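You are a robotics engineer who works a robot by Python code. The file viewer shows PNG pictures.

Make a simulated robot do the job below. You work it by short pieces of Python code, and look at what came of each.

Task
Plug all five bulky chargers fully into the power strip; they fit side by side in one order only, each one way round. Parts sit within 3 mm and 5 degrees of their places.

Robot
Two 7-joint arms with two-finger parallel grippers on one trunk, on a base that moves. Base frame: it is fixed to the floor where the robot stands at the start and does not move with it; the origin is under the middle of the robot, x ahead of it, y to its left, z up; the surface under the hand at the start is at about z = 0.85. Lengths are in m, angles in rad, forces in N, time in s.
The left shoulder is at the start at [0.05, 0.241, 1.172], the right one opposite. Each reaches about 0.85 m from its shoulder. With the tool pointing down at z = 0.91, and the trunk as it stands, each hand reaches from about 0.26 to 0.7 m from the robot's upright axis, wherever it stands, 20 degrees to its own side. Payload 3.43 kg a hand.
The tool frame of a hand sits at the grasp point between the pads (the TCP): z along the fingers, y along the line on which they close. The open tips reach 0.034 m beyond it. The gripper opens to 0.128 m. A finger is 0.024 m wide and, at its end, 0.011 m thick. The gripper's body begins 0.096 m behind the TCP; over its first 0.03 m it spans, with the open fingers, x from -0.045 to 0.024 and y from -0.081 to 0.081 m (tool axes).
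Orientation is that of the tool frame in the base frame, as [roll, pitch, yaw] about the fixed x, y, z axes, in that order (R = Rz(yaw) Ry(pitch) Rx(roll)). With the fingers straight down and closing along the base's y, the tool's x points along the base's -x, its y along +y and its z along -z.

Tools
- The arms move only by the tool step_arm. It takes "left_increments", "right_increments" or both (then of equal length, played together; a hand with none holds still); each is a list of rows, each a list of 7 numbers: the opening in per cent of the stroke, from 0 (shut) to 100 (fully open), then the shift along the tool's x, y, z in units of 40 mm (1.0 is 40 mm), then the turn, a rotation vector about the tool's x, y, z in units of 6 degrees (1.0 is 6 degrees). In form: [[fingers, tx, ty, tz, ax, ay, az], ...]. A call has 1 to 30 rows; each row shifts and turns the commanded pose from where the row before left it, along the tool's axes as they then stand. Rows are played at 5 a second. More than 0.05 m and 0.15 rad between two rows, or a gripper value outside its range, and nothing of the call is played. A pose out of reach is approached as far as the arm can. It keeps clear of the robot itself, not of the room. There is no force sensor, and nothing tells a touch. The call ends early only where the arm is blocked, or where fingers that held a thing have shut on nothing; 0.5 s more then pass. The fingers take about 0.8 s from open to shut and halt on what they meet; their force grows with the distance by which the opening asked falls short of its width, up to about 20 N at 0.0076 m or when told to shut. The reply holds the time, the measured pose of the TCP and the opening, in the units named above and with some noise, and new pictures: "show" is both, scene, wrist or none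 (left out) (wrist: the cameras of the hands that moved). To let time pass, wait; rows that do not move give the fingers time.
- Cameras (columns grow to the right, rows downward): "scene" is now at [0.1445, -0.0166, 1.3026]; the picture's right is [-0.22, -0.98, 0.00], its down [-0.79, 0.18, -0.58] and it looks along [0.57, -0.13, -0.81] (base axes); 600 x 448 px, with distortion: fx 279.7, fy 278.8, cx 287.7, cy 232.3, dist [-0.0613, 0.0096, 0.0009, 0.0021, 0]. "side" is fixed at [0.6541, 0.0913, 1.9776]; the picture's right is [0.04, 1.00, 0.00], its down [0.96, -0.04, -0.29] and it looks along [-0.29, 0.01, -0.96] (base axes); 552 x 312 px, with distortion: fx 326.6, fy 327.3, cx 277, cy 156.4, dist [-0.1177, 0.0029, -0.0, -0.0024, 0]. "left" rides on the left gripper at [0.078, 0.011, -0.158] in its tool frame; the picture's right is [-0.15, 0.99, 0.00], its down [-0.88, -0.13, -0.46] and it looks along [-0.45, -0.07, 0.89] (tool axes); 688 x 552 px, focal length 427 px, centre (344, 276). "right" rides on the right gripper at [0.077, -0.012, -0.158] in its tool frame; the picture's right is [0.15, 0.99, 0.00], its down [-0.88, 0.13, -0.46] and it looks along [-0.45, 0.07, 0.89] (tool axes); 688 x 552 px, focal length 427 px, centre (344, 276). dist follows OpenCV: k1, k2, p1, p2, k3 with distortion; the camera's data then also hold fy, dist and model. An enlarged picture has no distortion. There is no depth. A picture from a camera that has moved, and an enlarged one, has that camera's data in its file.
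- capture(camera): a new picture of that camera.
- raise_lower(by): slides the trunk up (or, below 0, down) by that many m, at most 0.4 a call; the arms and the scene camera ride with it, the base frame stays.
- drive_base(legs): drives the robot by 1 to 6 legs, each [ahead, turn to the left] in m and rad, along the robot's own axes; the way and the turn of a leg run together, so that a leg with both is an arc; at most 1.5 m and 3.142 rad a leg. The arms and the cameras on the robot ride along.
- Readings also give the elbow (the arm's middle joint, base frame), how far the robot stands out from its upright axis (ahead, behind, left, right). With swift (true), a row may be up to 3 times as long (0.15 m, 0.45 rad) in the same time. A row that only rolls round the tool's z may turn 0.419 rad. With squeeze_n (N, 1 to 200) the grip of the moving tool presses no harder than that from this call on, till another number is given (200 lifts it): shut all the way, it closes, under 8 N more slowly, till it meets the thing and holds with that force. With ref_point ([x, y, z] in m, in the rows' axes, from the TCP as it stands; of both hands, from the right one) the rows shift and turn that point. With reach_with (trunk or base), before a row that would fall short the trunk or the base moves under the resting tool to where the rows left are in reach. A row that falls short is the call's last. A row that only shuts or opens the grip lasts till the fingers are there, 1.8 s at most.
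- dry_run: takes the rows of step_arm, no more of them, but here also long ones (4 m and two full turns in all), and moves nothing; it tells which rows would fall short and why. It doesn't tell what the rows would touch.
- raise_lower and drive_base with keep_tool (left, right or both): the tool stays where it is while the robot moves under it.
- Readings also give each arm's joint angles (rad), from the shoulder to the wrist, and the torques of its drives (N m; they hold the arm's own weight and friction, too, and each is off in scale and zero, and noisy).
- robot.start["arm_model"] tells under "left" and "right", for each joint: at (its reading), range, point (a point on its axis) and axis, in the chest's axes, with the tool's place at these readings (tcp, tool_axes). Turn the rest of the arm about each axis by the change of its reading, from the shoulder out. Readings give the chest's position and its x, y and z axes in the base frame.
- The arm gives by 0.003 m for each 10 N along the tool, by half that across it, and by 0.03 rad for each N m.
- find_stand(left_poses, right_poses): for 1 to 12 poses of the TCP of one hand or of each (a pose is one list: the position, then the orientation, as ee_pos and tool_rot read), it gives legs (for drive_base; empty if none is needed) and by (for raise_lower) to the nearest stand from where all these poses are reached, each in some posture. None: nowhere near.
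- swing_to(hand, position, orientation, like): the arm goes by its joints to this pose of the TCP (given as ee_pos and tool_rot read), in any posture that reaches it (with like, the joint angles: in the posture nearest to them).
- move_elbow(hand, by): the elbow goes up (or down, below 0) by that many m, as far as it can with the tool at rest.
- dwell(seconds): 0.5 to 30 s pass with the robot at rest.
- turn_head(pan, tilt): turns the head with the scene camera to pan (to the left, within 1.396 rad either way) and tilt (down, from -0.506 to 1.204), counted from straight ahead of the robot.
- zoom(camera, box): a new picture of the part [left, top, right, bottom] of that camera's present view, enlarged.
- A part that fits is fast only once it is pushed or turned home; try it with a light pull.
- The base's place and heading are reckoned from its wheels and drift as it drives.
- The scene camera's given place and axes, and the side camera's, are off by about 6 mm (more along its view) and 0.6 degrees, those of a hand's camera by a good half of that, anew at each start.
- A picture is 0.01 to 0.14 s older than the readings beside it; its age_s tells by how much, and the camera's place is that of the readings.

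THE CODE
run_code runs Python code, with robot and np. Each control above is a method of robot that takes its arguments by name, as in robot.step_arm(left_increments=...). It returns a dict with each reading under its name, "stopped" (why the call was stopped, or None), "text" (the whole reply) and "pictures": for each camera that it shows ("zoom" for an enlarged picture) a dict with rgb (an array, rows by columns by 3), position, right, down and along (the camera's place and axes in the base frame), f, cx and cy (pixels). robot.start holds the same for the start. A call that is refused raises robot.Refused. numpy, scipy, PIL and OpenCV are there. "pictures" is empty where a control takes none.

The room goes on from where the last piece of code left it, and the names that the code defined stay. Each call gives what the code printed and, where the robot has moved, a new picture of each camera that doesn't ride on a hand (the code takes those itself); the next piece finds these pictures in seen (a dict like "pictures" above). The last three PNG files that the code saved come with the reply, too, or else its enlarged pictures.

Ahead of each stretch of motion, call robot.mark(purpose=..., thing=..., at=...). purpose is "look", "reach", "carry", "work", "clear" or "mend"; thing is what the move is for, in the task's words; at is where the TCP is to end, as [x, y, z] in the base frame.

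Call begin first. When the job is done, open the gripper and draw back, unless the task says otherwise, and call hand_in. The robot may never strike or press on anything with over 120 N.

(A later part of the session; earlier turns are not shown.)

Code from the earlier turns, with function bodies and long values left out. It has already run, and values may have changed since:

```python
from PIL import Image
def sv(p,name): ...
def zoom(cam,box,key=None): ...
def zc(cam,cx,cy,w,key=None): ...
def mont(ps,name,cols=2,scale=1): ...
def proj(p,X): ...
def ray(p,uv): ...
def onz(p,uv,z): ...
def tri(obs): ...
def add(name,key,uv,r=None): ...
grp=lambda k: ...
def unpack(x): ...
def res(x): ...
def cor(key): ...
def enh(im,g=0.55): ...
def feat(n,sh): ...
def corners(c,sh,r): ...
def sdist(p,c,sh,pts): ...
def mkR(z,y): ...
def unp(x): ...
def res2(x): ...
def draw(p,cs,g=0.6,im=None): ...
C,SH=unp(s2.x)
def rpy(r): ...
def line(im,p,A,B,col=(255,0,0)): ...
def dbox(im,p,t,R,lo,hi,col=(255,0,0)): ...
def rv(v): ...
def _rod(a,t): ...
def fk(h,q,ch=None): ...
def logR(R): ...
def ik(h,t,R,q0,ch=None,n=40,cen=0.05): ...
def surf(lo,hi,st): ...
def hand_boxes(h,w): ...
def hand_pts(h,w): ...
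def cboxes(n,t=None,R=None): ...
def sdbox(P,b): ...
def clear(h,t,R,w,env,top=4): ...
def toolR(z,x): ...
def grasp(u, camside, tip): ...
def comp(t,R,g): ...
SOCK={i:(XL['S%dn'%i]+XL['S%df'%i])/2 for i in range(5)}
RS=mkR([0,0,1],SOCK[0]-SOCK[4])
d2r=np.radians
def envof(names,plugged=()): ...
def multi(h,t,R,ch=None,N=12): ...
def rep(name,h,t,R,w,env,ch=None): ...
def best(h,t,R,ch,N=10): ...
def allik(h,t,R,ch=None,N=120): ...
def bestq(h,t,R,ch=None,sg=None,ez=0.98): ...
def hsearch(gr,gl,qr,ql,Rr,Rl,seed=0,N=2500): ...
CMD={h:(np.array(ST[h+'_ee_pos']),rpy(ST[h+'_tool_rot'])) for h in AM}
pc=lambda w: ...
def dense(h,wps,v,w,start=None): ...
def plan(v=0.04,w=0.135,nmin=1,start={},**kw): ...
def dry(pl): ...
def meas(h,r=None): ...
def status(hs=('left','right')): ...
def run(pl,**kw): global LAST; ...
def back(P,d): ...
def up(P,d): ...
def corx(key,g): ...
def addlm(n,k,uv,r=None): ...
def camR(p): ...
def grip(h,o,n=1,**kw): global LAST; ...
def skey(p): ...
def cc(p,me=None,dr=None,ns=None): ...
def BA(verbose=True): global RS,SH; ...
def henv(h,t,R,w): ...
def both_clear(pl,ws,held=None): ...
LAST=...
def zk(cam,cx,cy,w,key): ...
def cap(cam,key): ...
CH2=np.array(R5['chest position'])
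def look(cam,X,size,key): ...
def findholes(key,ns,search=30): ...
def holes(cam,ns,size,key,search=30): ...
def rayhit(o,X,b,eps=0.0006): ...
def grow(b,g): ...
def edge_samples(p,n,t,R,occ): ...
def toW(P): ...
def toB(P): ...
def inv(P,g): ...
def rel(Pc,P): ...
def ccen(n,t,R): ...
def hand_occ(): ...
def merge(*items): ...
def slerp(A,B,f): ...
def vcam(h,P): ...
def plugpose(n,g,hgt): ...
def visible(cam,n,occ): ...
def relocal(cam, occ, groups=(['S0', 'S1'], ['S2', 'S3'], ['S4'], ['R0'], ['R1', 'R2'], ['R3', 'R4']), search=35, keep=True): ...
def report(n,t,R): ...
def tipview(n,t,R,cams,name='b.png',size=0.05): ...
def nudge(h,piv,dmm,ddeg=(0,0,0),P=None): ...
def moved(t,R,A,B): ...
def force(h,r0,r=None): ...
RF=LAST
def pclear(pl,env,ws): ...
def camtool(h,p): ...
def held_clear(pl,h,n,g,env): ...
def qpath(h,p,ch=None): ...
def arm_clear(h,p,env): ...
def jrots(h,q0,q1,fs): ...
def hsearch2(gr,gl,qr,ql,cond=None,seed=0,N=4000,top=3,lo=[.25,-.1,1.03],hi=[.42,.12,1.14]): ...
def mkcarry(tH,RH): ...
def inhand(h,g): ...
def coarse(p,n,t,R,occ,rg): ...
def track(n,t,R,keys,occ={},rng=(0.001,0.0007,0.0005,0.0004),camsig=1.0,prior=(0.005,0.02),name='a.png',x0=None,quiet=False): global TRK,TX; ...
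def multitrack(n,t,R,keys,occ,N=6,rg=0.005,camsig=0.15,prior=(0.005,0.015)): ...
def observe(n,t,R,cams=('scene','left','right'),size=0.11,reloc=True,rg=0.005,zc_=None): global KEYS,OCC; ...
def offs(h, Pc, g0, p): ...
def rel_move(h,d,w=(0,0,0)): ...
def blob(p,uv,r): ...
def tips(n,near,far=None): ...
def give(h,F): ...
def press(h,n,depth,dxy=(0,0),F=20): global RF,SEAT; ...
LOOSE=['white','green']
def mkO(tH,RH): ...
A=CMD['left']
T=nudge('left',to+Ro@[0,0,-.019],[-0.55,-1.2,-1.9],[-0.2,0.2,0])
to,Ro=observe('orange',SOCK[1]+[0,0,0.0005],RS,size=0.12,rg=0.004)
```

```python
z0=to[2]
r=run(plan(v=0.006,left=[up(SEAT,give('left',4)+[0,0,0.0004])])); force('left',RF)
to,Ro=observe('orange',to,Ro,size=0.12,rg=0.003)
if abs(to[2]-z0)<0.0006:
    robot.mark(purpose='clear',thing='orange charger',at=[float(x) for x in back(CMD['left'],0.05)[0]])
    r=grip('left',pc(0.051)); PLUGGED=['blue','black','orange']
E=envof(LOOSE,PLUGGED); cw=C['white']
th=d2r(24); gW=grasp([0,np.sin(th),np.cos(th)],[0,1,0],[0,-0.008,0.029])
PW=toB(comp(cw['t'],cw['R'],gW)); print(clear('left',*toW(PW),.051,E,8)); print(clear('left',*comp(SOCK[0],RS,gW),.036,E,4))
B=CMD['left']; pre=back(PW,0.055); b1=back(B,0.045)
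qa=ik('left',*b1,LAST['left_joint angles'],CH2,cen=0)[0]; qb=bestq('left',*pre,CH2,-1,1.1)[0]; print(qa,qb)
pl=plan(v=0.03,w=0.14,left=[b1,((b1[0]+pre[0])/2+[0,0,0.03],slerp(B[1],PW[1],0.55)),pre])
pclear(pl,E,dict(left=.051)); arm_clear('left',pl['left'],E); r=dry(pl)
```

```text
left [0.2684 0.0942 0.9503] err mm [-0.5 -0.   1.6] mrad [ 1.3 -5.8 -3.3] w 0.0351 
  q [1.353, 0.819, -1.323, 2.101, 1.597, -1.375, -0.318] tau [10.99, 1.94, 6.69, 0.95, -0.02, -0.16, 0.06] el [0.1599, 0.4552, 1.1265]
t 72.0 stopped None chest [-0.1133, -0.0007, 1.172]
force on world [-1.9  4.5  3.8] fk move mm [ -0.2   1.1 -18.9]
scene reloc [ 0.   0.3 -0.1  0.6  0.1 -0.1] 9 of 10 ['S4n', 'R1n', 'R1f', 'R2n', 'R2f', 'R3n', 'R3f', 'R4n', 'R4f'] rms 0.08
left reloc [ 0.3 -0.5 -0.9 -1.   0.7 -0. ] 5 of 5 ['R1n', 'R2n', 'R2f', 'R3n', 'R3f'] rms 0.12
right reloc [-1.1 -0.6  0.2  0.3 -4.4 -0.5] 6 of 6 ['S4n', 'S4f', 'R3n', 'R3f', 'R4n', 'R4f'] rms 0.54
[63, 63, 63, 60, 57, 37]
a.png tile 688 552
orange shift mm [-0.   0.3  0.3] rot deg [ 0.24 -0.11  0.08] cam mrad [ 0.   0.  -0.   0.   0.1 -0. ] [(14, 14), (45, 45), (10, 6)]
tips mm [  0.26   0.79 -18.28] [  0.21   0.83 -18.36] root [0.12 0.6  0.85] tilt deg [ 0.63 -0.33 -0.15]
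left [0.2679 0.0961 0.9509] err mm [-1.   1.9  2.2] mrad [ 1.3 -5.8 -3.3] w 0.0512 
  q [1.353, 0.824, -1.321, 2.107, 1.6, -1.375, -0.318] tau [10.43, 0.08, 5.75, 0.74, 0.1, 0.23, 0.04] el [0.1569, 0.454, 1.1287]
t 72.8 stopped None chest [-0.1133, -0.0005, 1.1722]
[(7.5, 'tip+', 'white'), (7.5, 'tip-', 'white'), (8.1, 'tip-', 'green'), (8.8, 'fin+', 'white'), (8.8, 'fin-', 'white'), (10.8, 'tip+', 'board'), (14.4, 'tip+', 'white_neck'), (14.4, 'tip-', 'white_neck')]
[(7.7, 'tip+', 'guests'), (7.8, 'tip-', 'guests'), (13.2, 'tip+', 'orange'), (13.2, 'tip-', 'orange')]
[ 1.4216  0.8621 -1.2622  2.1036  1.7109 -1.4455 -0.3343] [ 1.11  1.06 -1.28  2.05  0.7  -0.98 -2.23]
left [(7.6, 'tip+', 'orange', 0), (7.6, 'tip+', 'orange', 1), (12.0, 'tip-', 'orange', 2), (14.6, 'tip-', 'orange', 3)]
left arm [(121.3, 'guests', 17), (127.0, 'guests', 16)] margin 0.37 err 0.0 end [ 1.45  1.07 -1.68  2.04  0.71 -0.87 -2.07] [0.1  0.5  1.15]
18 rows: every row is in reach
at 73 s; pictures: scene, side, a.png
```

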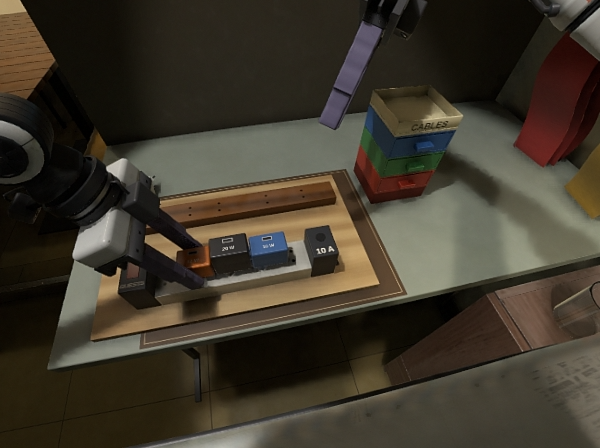

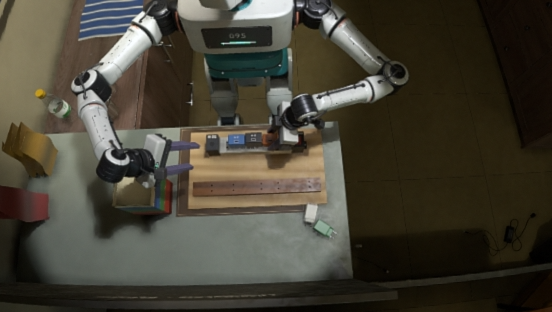

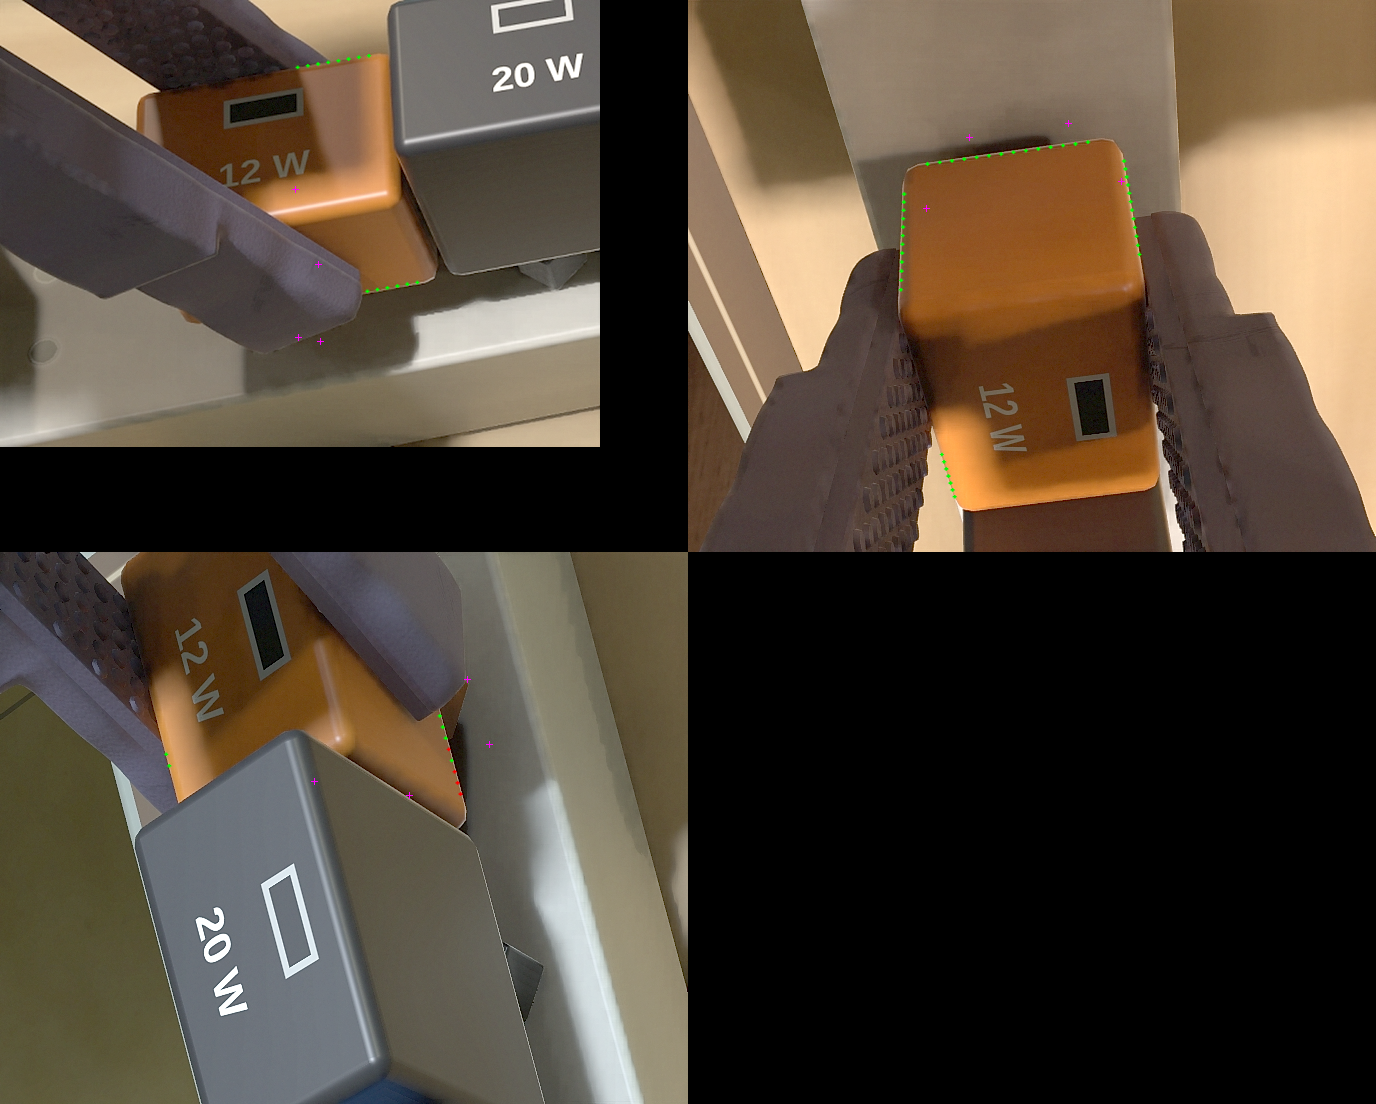

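```python
robot.mark(purpose='reach',thing='white charger',at=[float(x) for x in PW[0]])
r=run(pl)
tw,Rw=observe('white',cw['t'],cw['R'],cams=('left','side'),reloc=False,size=0.14)
o,g=offs('left',(tw,Rw),gW,TRK[0])
mont([enh(look('scene',(SOCK[1]+SOCK[2])/2+[0,0,.02],0.18,'_a')['rgb']),enh(cap('left','_b')['rgb'])],'b.png')
```

```text
left [0.4512 0.2264 0.9441] err mm [1.6 0.5 4.9] mrad [ 5.2 -3.  -0.7] w 0.0512 
  q [1.368, 1.072, -1.567, 2.047, 0.714, -0.915, -2.121] tau [10.47, 1.58, 6.89, 1.11, -0.48, 0.48, -0.01] el [0.1018, 0.5038, 1.1425]
t 76.8 stopped None chest [-0.1129, -0.0005, 1.1726]
[203, 203, 192, 192, 185, 95]
a.png tile 688 552
white shift mm [ 0.3 -1.2  1.3] rot deg [-0.75  0.03 -0.03] cam mrad [ 0.4  0.  -0.3  1. ] [(121, 120), (100, 94)]
left off [  3.9  -2.3 -56.4   3.7  13.6   3.4]
b.png tile 688 552
at 77 s; pictures: scene, side, a.png, b.png
```

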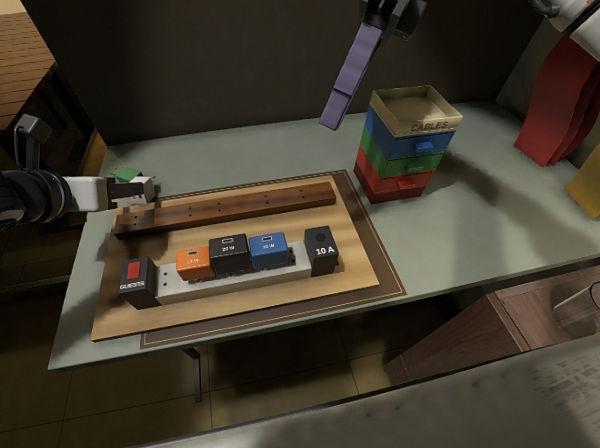

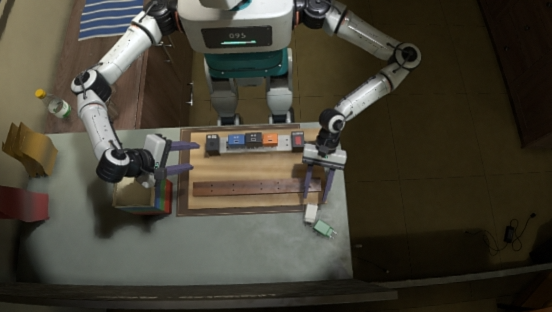

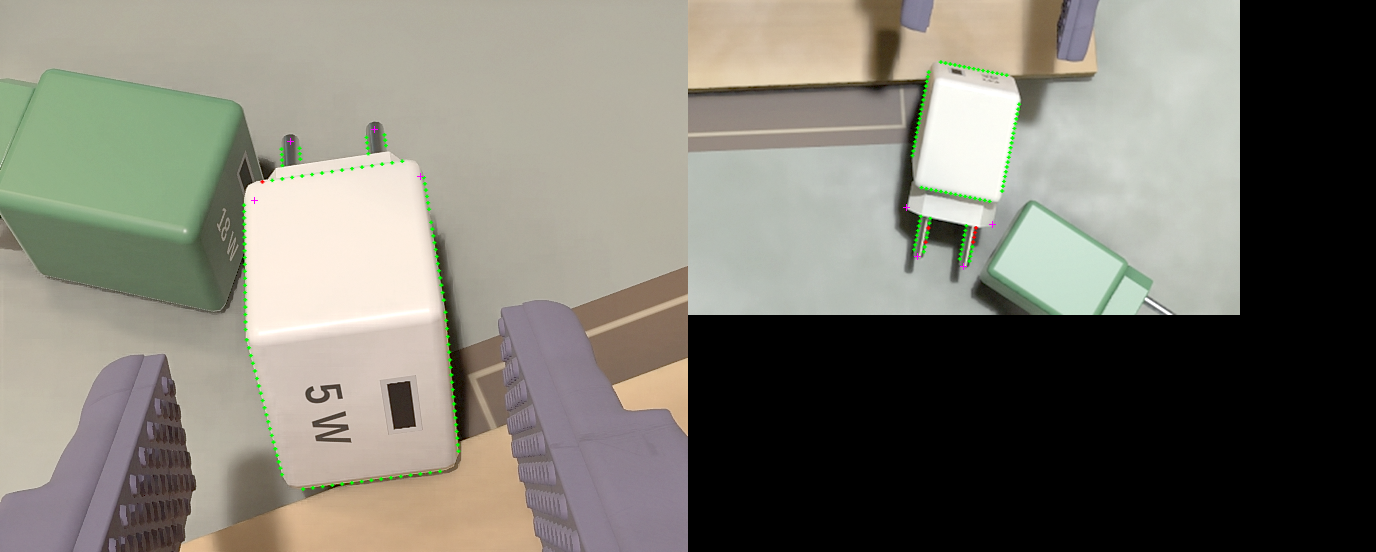

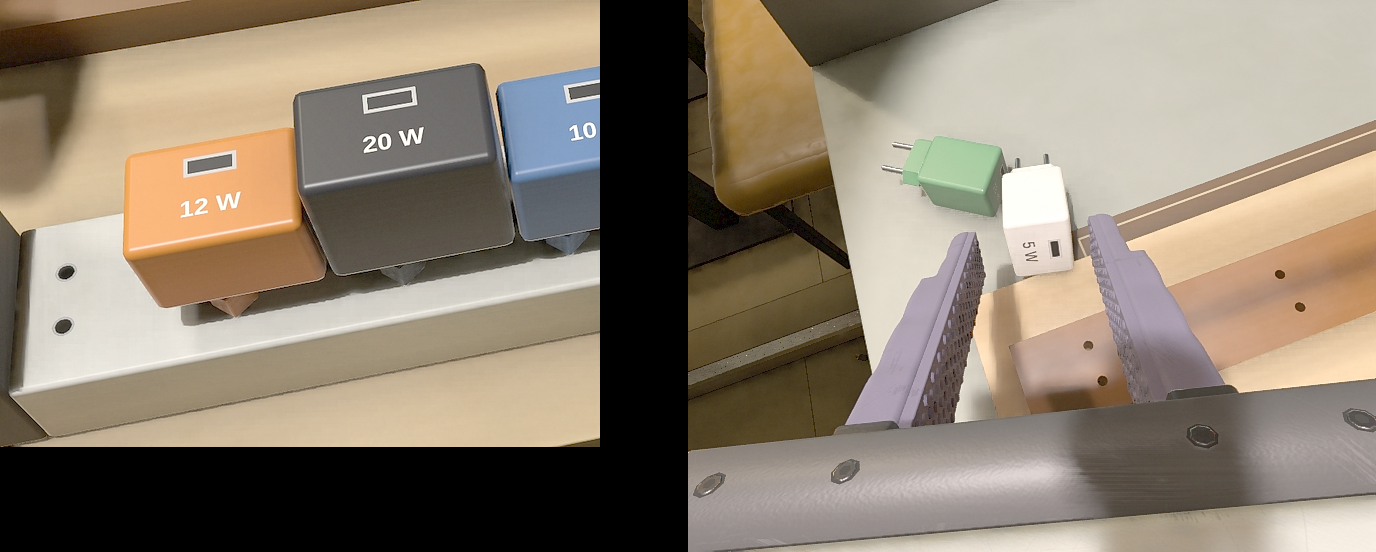

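```python
tg,Rg=observe('green',C['green']['t'],C['green']['R'],cams=('left','side'),reloc=False,size=0.14); Image.open('a.png').save('b.png')
T=rel_move('left',[-0.004,0.0011,0.056])
r=run(plan(v=0.018,left=[T]))
if not r['stopped'] and np.linalg.norm(meas('left')[0]-T[0])<0.0065: r=grip('left',0)
tw,Rw=observe('white',tw,Rw,cams=('left','side'),reloc=False,size=0.14)
o,gWa=offs('left',(tw,Rw),gW,TRK[0])
LOOSE=['green']; E=envof(LOOSE,PLUGGED); B=CMD['left']
gWm=(gW[0]+gW[1]@[o[0],0,o[2]],gW[1]@rv([0,o[4],0]))
PP0=up(plugpose('white',gWm,0.006),[0.0005,0.004,0])
pl=plan(v=0.03,w=0.14,left=[up(B,[-0.003,0,0.025]),((B[0]+PP0[0])/2+[0,0,0.075],slerp(B[1],PP0[1],0.5)),(PP0[0]+[0.004,0.006,0.05],slerp(B[1],PP0[1],0.98)),up(PP0,[0,0.002,0.025]),PP0])
pclear(pl,E,dict(left=.036)); held_clear(pl,'left','white',gWm,E); r=dry(pl)
```

```text
[191, 190, 189, 189, 185, 148]
a.png tile 688 552
green shift mm [-0.2 -2.6 -0.3] rot deg [-0.08  0.01 -0.48] cam mrad [ 1.5  0.1 -0.6 -0.6] [(106, 103), (102, 102)]
left [0.4868 0.2164 0.9024] err mm [0.  0.7 3.9] mrad [ 3.6 -3.7  3.8] w 0.0512 
  q [1.299, 0.948, -1.587, 1.861, 0.644, -0.827, -2.11] tau [10.8, 1.55, 7.0, 1.73, -0.62, 0.44, 0.05] el [0.1267, 0.4815, 1.121]
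t 78.1 stopped None chest [-0.1128, -0.0004, 1.1726]
left [0.4867 0.2163 0.9024] err mm [-0.1  0.6  3.9] mrad [ 3.6 -3.7  3.8] w 0.0353 
  q [1.299, 0.948, -1.587, 1.861, 0.644, -0.827, -2.108] tau [11.07, 1.5, 6.89, 1.51, -0.52, 0.42, 0.0] el [0.1257, 0.4799, 1.1222]
t 79.3 stopped None chest [-0.1128, -0.0005, 1.1726]
[134, 131, 131, 131, 130, 92]
a.png tile 688 552
white shift mm [1.2 0.2 0.4] rot deg [-0.25  0.17  0.4 ] cam mrad [0.4 0.6 1.  1.6] [(75, 73), (73, 66)]
left off [-0.7 -1.6 -0.5  4.3 20.1  8.6]
left [(14.5, 'tip-', 'green', 0), (17.1, 'tip+', 'guests', 19), (27.2, 'tip+', 'guests', 18), (33.1, 'tip-', 'green', 1)]
held [(1.6, 'guests', 19), (3.9, 'board', 0), (4.9, 'guests', 18), (8.6, 'guests', 17), (15.4, 'green', 1)]
20 rows: every row is in reach
at 79 s; pictures: scene, side, b.png, a.png
```

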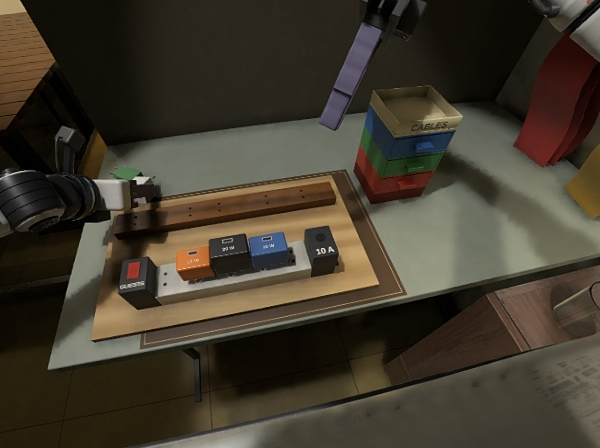

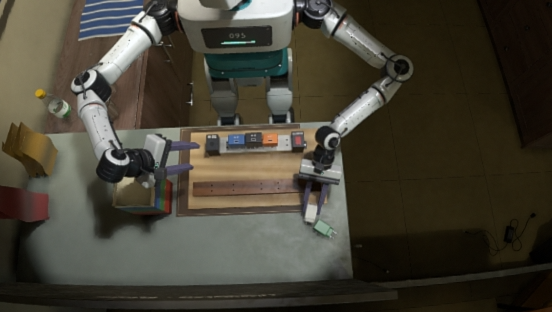

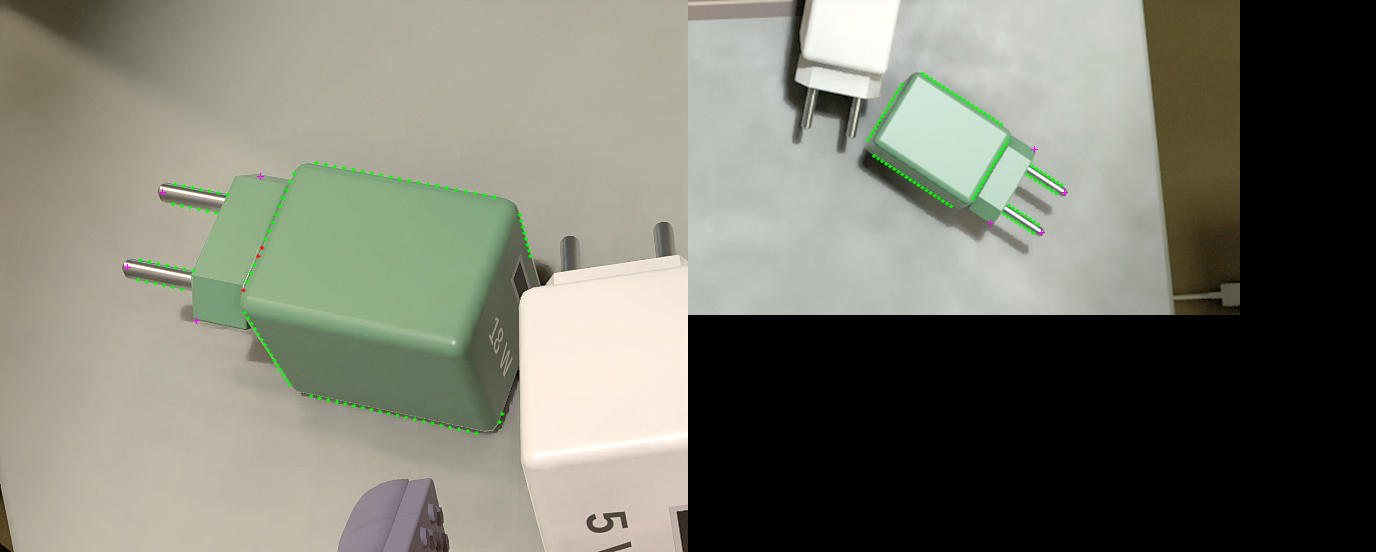

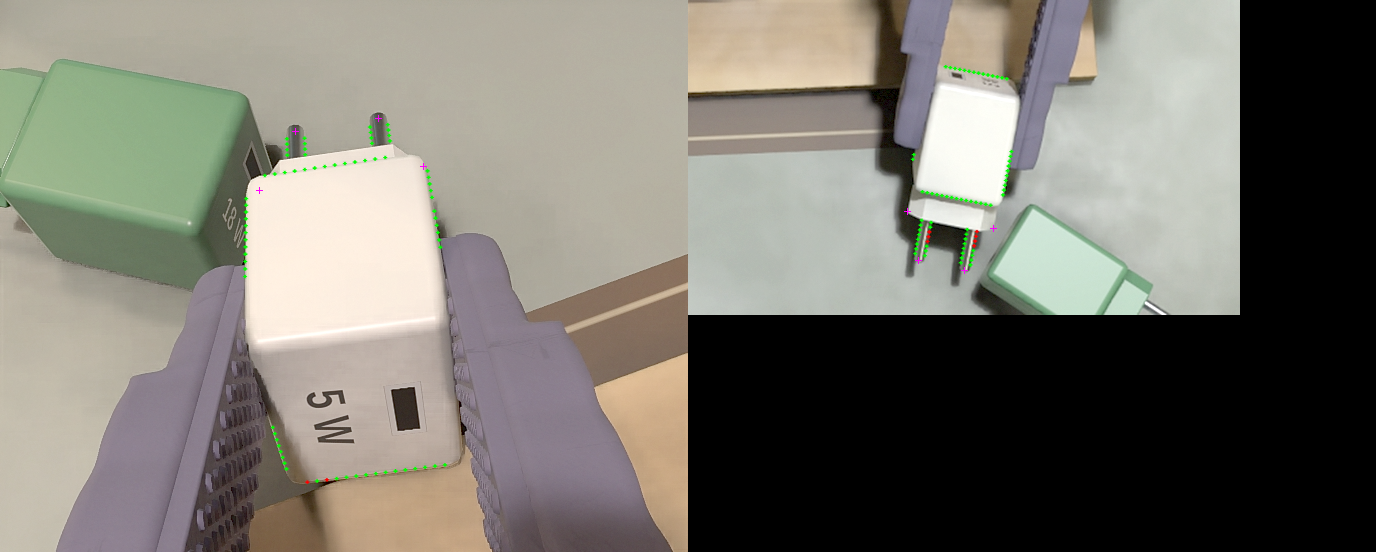

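```python
robot.mark(purpose='carry',thing='white charger',at=[float(x) for x in PP0[0]])
r=run(pl); C['white']['d']=0.0357
tw,Rw=observe('white',*inhand('left',gWa),cams=('scene','left'),size=0.12); tipview('white',tw,Rw,['scene','left'])
```

```text
left [0.2685 0.1489 0.9891] err mm [-0.8 -1.5  2.7] mrad [-0.2 -1.5 -3.9] w 0.0353 
  q [1.422, 1.016, -1.278, 2.121, 1.77, -1.396, -0.478] tau [9.62, 0.68, 6.31, 0.47, 0.12, 0.34, 0.04] el [0.1159, 0.4945, 1.1494]
t 83.7 stopped None chest [-0.1128, -0.0004, 1.1729]
scene reloc [ 0.2  0.3  0.3  0.9 -0.1 -0.6] 9 of 9 ['S4n', 'R1n', 'R1f', 'R2n', 'R2f', 'R3n', 'R3f', 'R4n', 'R4f'] rms 0.16
left reloc [ 0.4 -1.1 -0.1 -0.3  0.6 -1.6] 8 of 8 ['R1n', 'R1f', 'R2n', 'R2f', 'R3n', 'R3f', 'R4n', 'R4f'] rms 0.13
[86, 85, 78, 75, 75, 56]
a.png tile 688 552
white shift mm [0.6 0.7 0.2] rot deg [ 0.07 -0.   -0.1 ] cam mrad [-0. -0.  0. -0.] [(53, 53), (50, 45)]
tips mm [0.18 3.06 9.94] [0.14 2.95 9.89] root [ 0.09  2.99 29.09] tilt deg [ 0.06 -0.21  0.25]
b.png tile 688 552
at 84 s; pictures: scene, side, a.png, b.png
```

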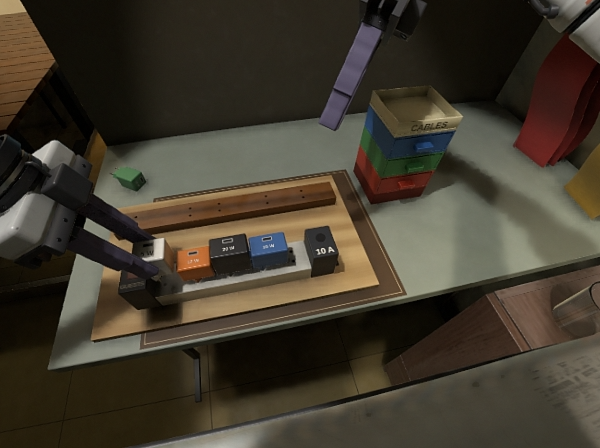

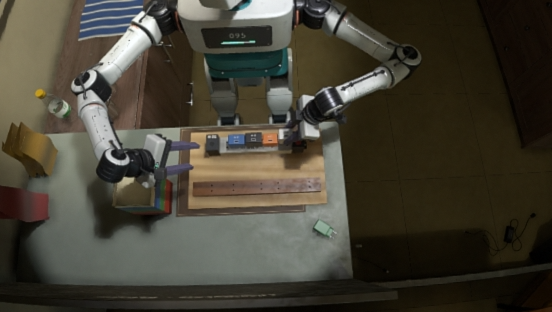

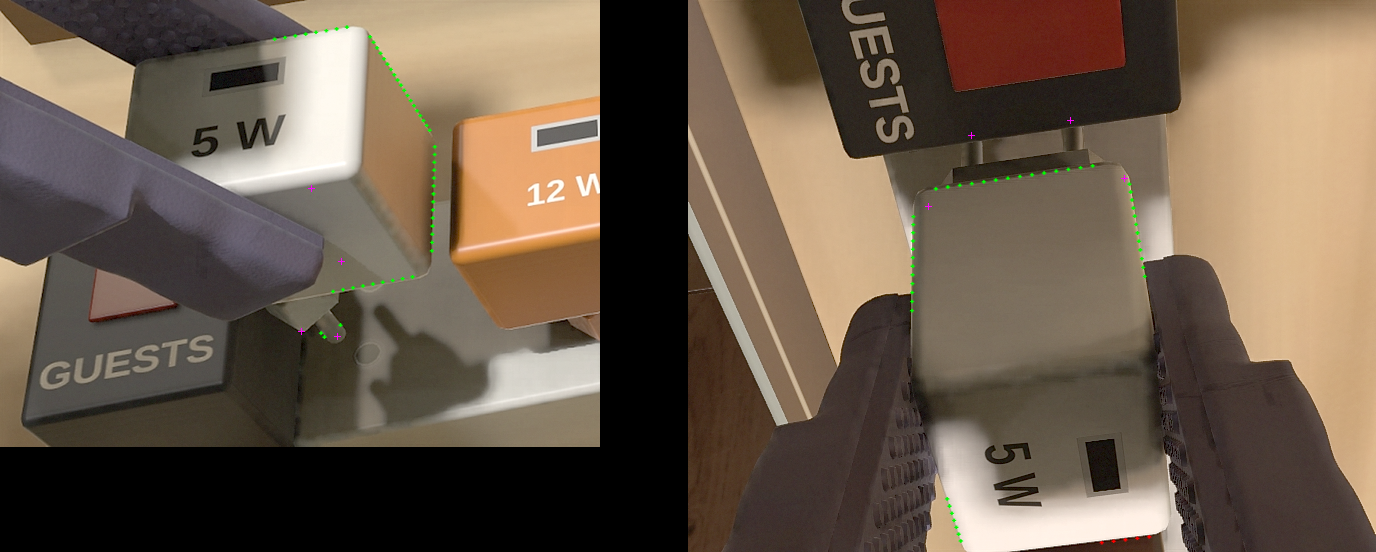

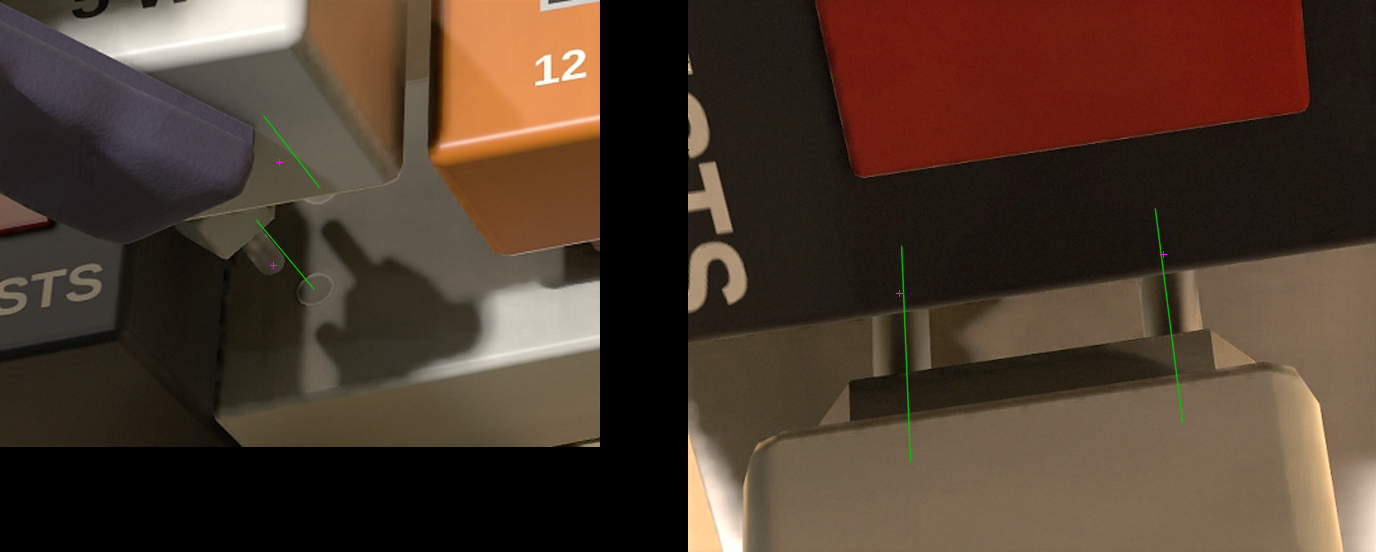

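```python
A=CMD['left']; T1=nudge('left',tw,[-0.15,-2.4,-3.5]); T=nudge('left',tw,[-0.2,-3.0,-8.2])
r=run(plan(v=0.004,left=[T1,T]))
tw,Rw=observe('white',*moved(tw,Rw,A,T),cams=('scene','left'),size=0.12,rg=0.002); tipview('white',tw,Rw,['scene','left'])
```

```text
left [0.2685 0.1474 0.9806] err mm [-0.6 -0.   2.4] mrad [ 0.8 -1.5 -3.9] w 0.0353 
  q [1.405, 1.011, -1.288, 2.124, 1.751, -1.382, -0.475] tau [9.35, 1.38, 6.17, 0.49, 0.14, 0.48, 0.0] el [0.1147, 0.494, 1.1498]
t 84.7 stopped None chest [-0.1128, -0.0005, 1.1729]
scene reloc [-0.2  0.5  0.1  1.1  0.3 -0.2] 10 of 10 ['S4n', 'R0f', 'R1n', 'R1f', 'R2n', 'R2f', 'R3n', 'R3f', 'R4n', 'R4f'] rms 0.14
left reloc [ 0.6 -0.7 -0.9 -1.   2.3 -0.9] 6 of 6 ['R1n', 'R1f', 'R2n', 'R2f', 'R3n', 'R3f'] rms 0.09
[62, 62, 61, 58, 42, 36]
a.png tile 688 552
white shift mm [ 0.   0.8 -0.1] rot deg [ 0.1  -0.   -0.31] cam mrad [ 0. -0. -0. -0.] [(31, 31), (36, 36)]
tips mm [-0.02  0.81  1.61] [-0.06  0.8   1.56] root [-0.11  0.76 20.76] tilt deg [ 0.16 -0.21 -0.06]
b.png tile 688 552
at 85 s; pictures: scene, side, a.png, b.png
```

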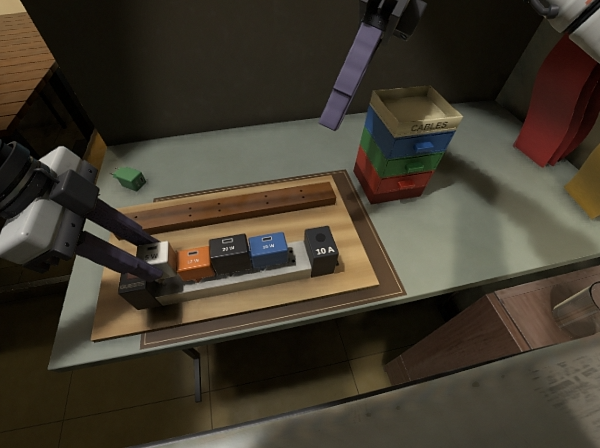

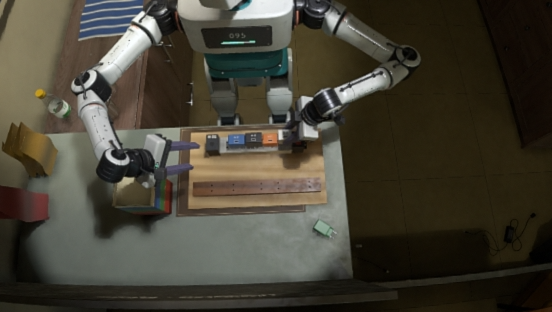

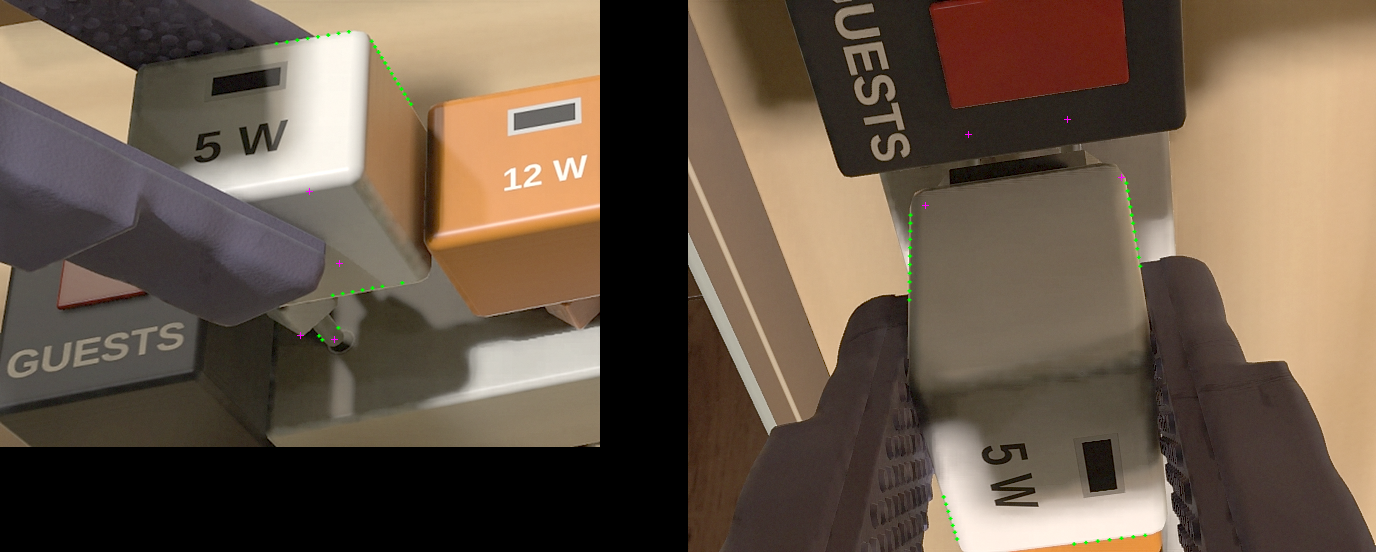

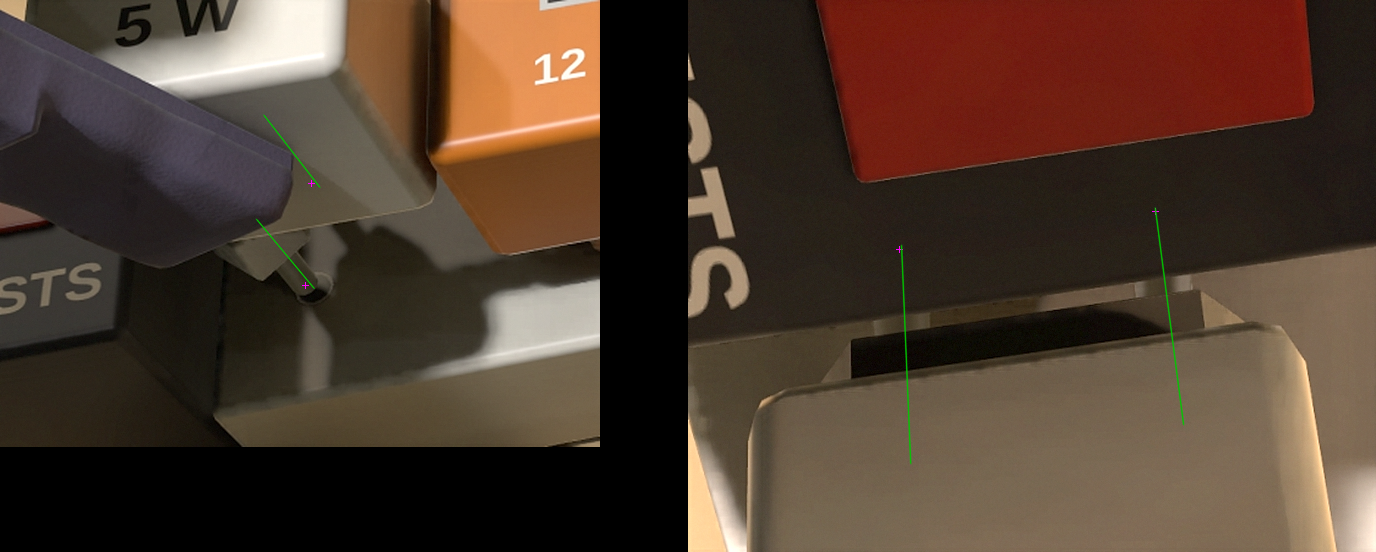

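```python
def press(h,n,depth,dxy=(0,0),F=20):
    global RF,SEAT
    RF=LAST; A=up(CMD[h],[dxy[0]/1000,dxy[1]/1000,0]); SEAT=up(A,-depth/1000); A1=up(A,-0.0006)
    robot.mark(purpose='work',thing=n+' charger into the power strip',at=[float(x) for x in SEAT[0]])
    p1=plan(v=0.01,**{h:[A1]})[h]; p2=plan(v=0.004,start={h:A1},**{h:[up(A,-0.003),up(SEAT,-give(h,5)),up(SEAT,-give(h,F))]})[h]
    p2['rows']=p1['rows']+p2['rows']; r=run({h:p2}); force(h,RF); return r
r=press('left','white',20.4,(0.05,-0.7))
tw,Rw=observe('white',SOCK[0]+[0,0,0.0005],RS,cams=('scene','left','side'),size=0.12,rg=0.004)
```

```text
left [0.2684 0.1466 0.961 ] err mm [-0.7  0.9  8.7] mrad [ 1.8 -0.5 -3.3] w 0.0353 
  q [1.361, 1.007, -1.309, 2.121, 1.705, -1.349, -0.487] tau [5.74, -0.08, 3.07, -0.31, -0.73, 0.62, -0.12] el [0.1169, 0.4926, 1.1383]
t 86.8 stopped None chest [-0.1146, -0.0009, 1.1723]
force on world [  3.7  -5.3 -13.4] fk move mm [ -0.9  -1.8 -21.3]
scene reloc [ 0.3 -0.1  0.4  0.1 -0.6  0.1] 10 of 10 ['S4n', 'R0f', 'R1n', 'R1f', 'R2n', 'R2f', 'R3n', 'R3f', 'R4n', 'R4f'] rms 0.09
left reloc [ 1.  -0.5 -1.2 -1.3  1.4  0.1] 6 of 6 ['R1n', 'R1f', 'R2n', 'R2f', 'R3n', 'R3f'] rms 0.13
side reloc [ 0.2  0.  -0.2  0.1 -0.1 -0.3] 11 of 11 ['S4f', 'R0n', 'R0f', 'R1n', 'R1f', 'R2n', 'R2f', 'R3n', 'R3f', 'R4n', 'R4f'] rms 0.17
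[52, 51, 51, 51, 51, 43]
a.png tile 688 552
white shift mm [ 0.1 -0.8 -0.9] rot deg [ 0.21 -0.6   0.48] cam mrad [-0.   0.   0.   0.  -0.1  0.1] [(24, 24), (16, 16), (20, 19)]
tips mm [  0.3   -0.63 -19.45] [  0.27  -0.81 -19.63] root [ 0.08 -0.79 -0.37] tilt deg [ 0.21 -0.6   0.48]
at 87 s; pictures: scene, side, a.png
```

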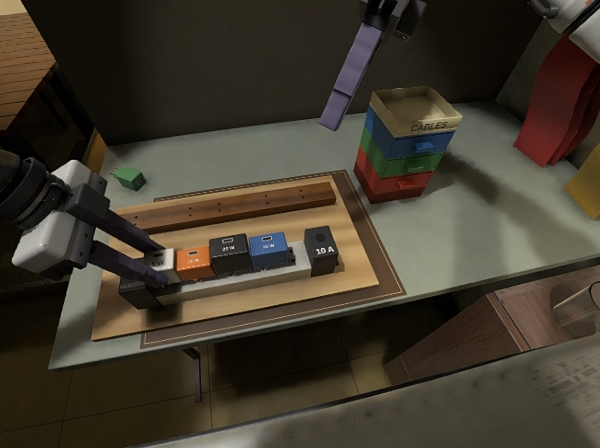

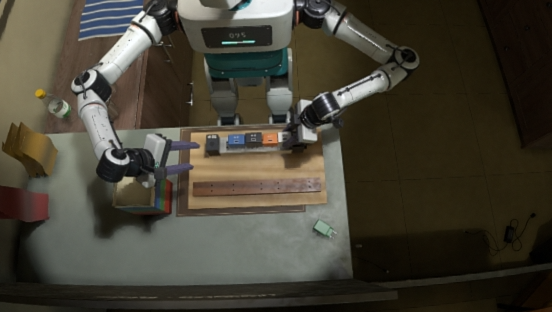

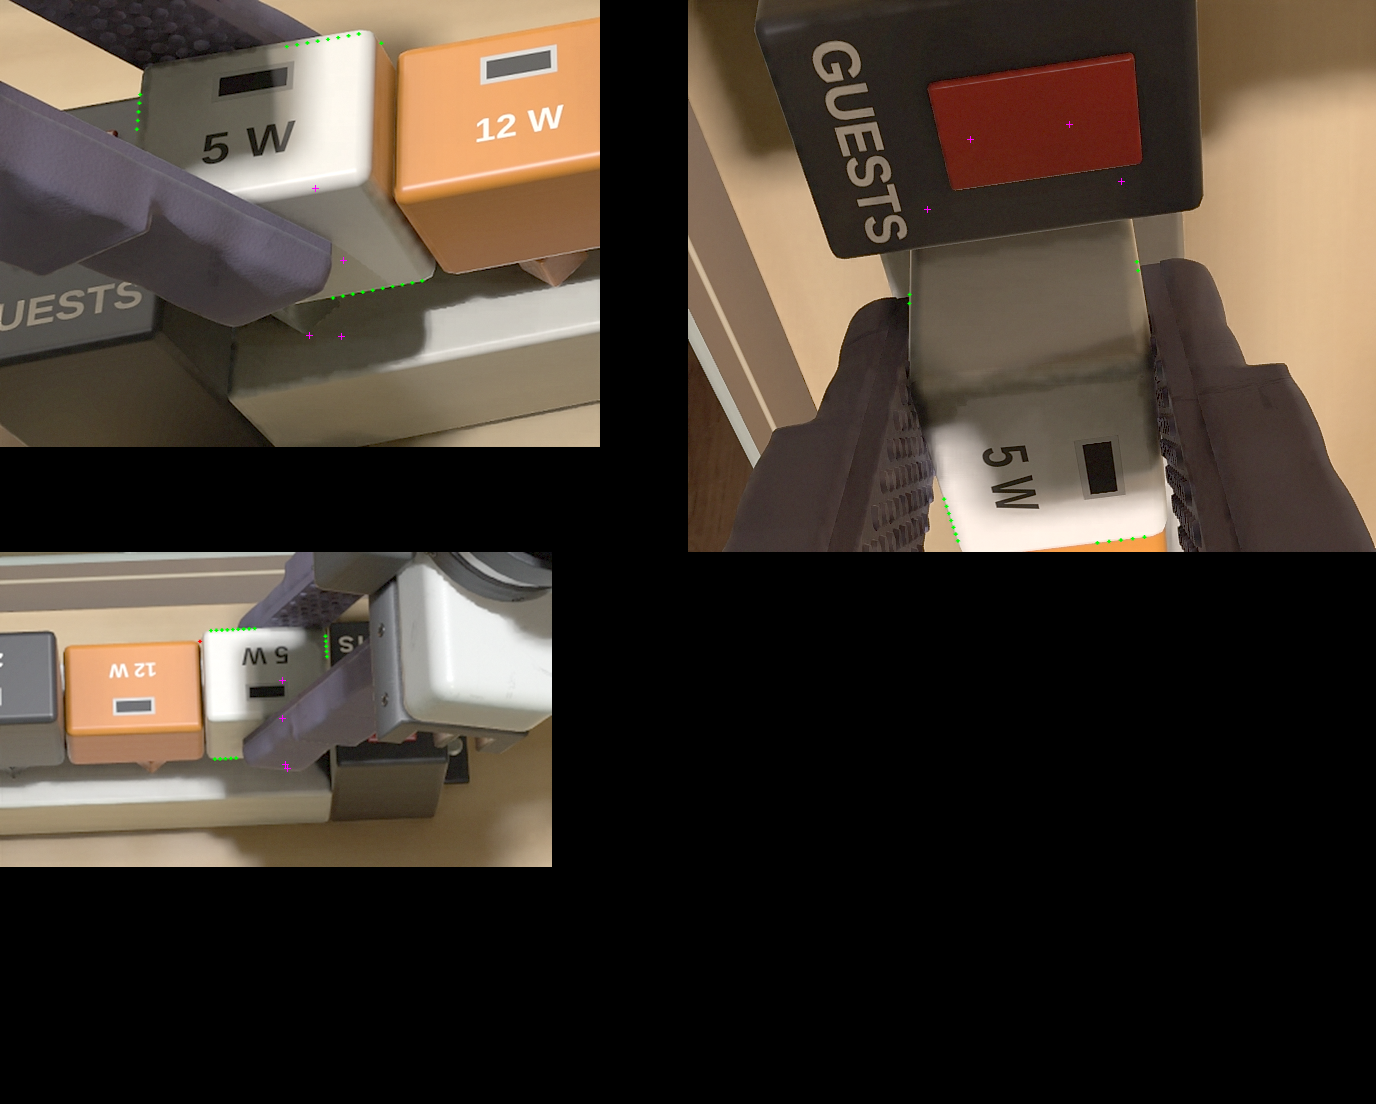

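```python
z0=tw[2]
r=run(plan(v=0.006,left=[up(SEAT,give('left',4)-[0,0,0.0003])])); force('left',RF)
tw,Rw=observe('white',tw,Rw,cams=('scene','left','side'),size=0.12,rg=0.003)
if tw[2]-z0<0.0007:
    robot.mark(purpose='clear',thing='white charger',at=[float(x) for x in back(CMD['left'],0.05)[0]])
    r=grip('left',pc(0.052)); PLUGGED=['blue','black','orange','white']
cg=C['green']; cg.update(a=0.0255,b=0.0092,d=0.0354,h=0.0475)
cg['R']=mkR([Rg[0,2],Rg[1,2],0],[0,0,1]); cg['t']=np.array([tg[0],tg[1],0.8765])
E=envof(LOOSE,PLUGGED)
th=d2r(27); gG=grasp([0,np.sin(th),np.cos(th)],[0,1,0],[0,-0.0112,0.040])
PG=toB(comp(cg['t'],cg['R'],gG)); print(clear('left',*toW(PG),.052,E,10)); print(clear('left',*comp(SOCK[4],RS,gG),.036,E,6))
B=CMD['left']; pre=up(back(PG,0.042),0.008); b1=back(B,0.04)
qa=ik('left',*b1,LAST['left_joint angles'],CH2,cen=0)[0]; qb=bestq('left',*pre,CH2,-1,1.1); print(qa,qb)
pl=plan(v=0.03,w=0.13,left=[b1,((b1[0]+pre[0])/2+[0,0,0.03],slerp(B[1],PG[1],0.55)),pre])
pclear(pl,E,dict(left=.052)); arm_clear('left',pl['left'],E); both_clear(pl,dict(left=.052,right=.056)); r=dry(pl)
Q,m,el=allik('left',*PG,CH2); k=(m>0.05)&(Q[:,5]<0); W_=PG[0]-0.236*PG[1][:,2]
for e_ in el[k][::3]: print(e_,min((round(float(sdbox(np.linspace(e_,W_,20),b).min()-0.05)*1000),n) for n,b in E.items()))
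```

```text
left [0.2685 0.1467 0.961 ] err mm [-0.6 -0.3  2.4] mrad [ 0.8  1.5 -3.1] w 0.0353 
  q [1.361, 1.009, -1.307, 2.122, 1.707, -1.351, -0.487] tau [10.28, 1.06, 7.46, 0.01, -0.2, 0.7, 0.02] el [0.1132, 0.4923, 1.142]
t 87.6 stopped None chest [-0.1131, -0.0006, 1.1721]
force on world [ 1.7 -0.7  1.9] fk move mm [  0.2  -0.8 -21. ]
scene reloc [ 0.4  0.4 -0.   0.9 -0.5 -0.1] 10 of 10 ['S4n', 'R0f', 'R1n', 'R1f', 'R2n', 'R2f', 'R3n', 'R3f', 'R4n', 'R4f'] rms 0.12
left reloc [ 0.9 -0.5 -1.2 -1.3  1.5  0.1] 6 of 6 ['R1n', 'R1f', 'R2n', 'R2f', 'R3n', 'R3f'] rms 0.12
side reloc [ 0.2  0.  -0.2  0.1 -0.1 -0.3] 11 of 11 ['S4f', 'R0n', 'R0f', 'R1n', 'R1f', 'R2n', 'R2f', 'R3n', 'R3f', 'R4n', 'R4f'] rms 0.17
[52, 52, 52, 52, 49, 29]
a.png tile 688 552
white shift mm [0.1 0.2 0.1] rot deg [ 0.16 -0.1   0.07] cam mrad [-0.   0.1  0.   0.  -0.1  0. ] [(23, 22), (16, 16), (19, 19)]
tips mm [  0.42  -0.35 -19.38] [  0.38  -0.56 -19.6 ] root [ 0.17 -0.58 -0.32] tilt deg [ 0.38 -0.71  0.55]
left [0.2704 0.1471 0.9625] err mm [1.3 0.1 3.9] mrad [-2.2 -4.2  1.3] w 0.0521 
  q [1.361, 1.011, -1.304, 2.126, 1.702, -1.346, -0.483] tau [9.09, 1.39, 5.65, 0.62, 0.16, 0.34, -0.02] el [0.1153, 0.4938, 1.1377]
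t 88.8 stopped None chest [-0.113, -0.0007, 1.1724]
[(1.6, 'tip+', 'table'), (1.6, 'tip-', 'table'), (8.3, 'tip+', 'green'), (8.3, 'tip-', 'green'), (10.5, 'motor', 'rail'), (14.9, 'body', 'rail'), (15.1, 'fin+', 'green'), (15.1, 'fin-', 'green'), (15.6, 'fin-', 'board'), (18.0, 'fin+', 'table')]
[(2.1, 'tip+', 'blue'), (2.1, 'tip-', 'blue'), (12.3, 'tip-', 'tenA'), (12.4, 'tip+', 'tenA'), (16.8, 'fin+', 'blue'), (16.8, 'fin-', 'blue')]
[ 1.4218  1.0527 -1.2546  2.1185  1.7985 -1.419  -0.5072] (array([ 1.58,  0.01, -2.18,  1.12,  0.91, -1.64, -0.92]), 0.37, array([0.25, 0.23, 1.16]))
left [(1.6, 'tip-', 'white', 3), (3.7, 'tip-', 'white', 4), (4.0, 'tip-', 'white', 2), (6.8, 'tip+', 'guests', 0)]
left arm [(59.5, 'black', 15), (67.5, 'black', 14)] margin 0.26 err 0.0 end [ 1.57  0.02 -2.17  1.11  0.89 -1.64 -0.92] [0.25 0.23 1.16]
hands [(95.3, 'wrist', 'r_tip-', 12), (100.9, 'wrist', 'r_tip-', 13), (109.2, 'wrist', 'r_tip+', 14), (110.1, 'wrist', 'r_tip-', 11)]
16 rows: every row is in reach
[0.1376 0.1376 0.9578] (-34, 'white')
[0.1447 0.1566 0.9562] (-39, 'white')
[0.1527 0.1753 0.9576] (-39, 'white')
[0.1615 0.1931 0.9619] (-36, 'white')
[0.1709 0.2096 0.9692] (-33, 'white')
[0.1806 0.2244 0.9791] (-25, 'white')
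[0.1905 0.2372 0.9914] (-18, 'white')
[0.2002 0.2476 1.0059] (-9, 'white')
[0.2096 0.2554 1.0222] (2, 'white')
[0.2183 0.2604 1.0399] (13, 'white')
[0.2262 0.2625 1.0585] (24, 'white')
[0.2331 0.2616 1.0776] (35, 'white')
[0.2389 0.2577 1.0967] (44, 'white')
[0.2433 0.251  1.1153] (50, 'rail')
[0.2462 0.2415 1.1331] (50, 'rail')
[0.2477 0.2296 1.1495] (50, 'rail')
[0.2476 0.2155 1.1642] (50, 'rail')
at 89 s; pictures: scene, side, a.png
```

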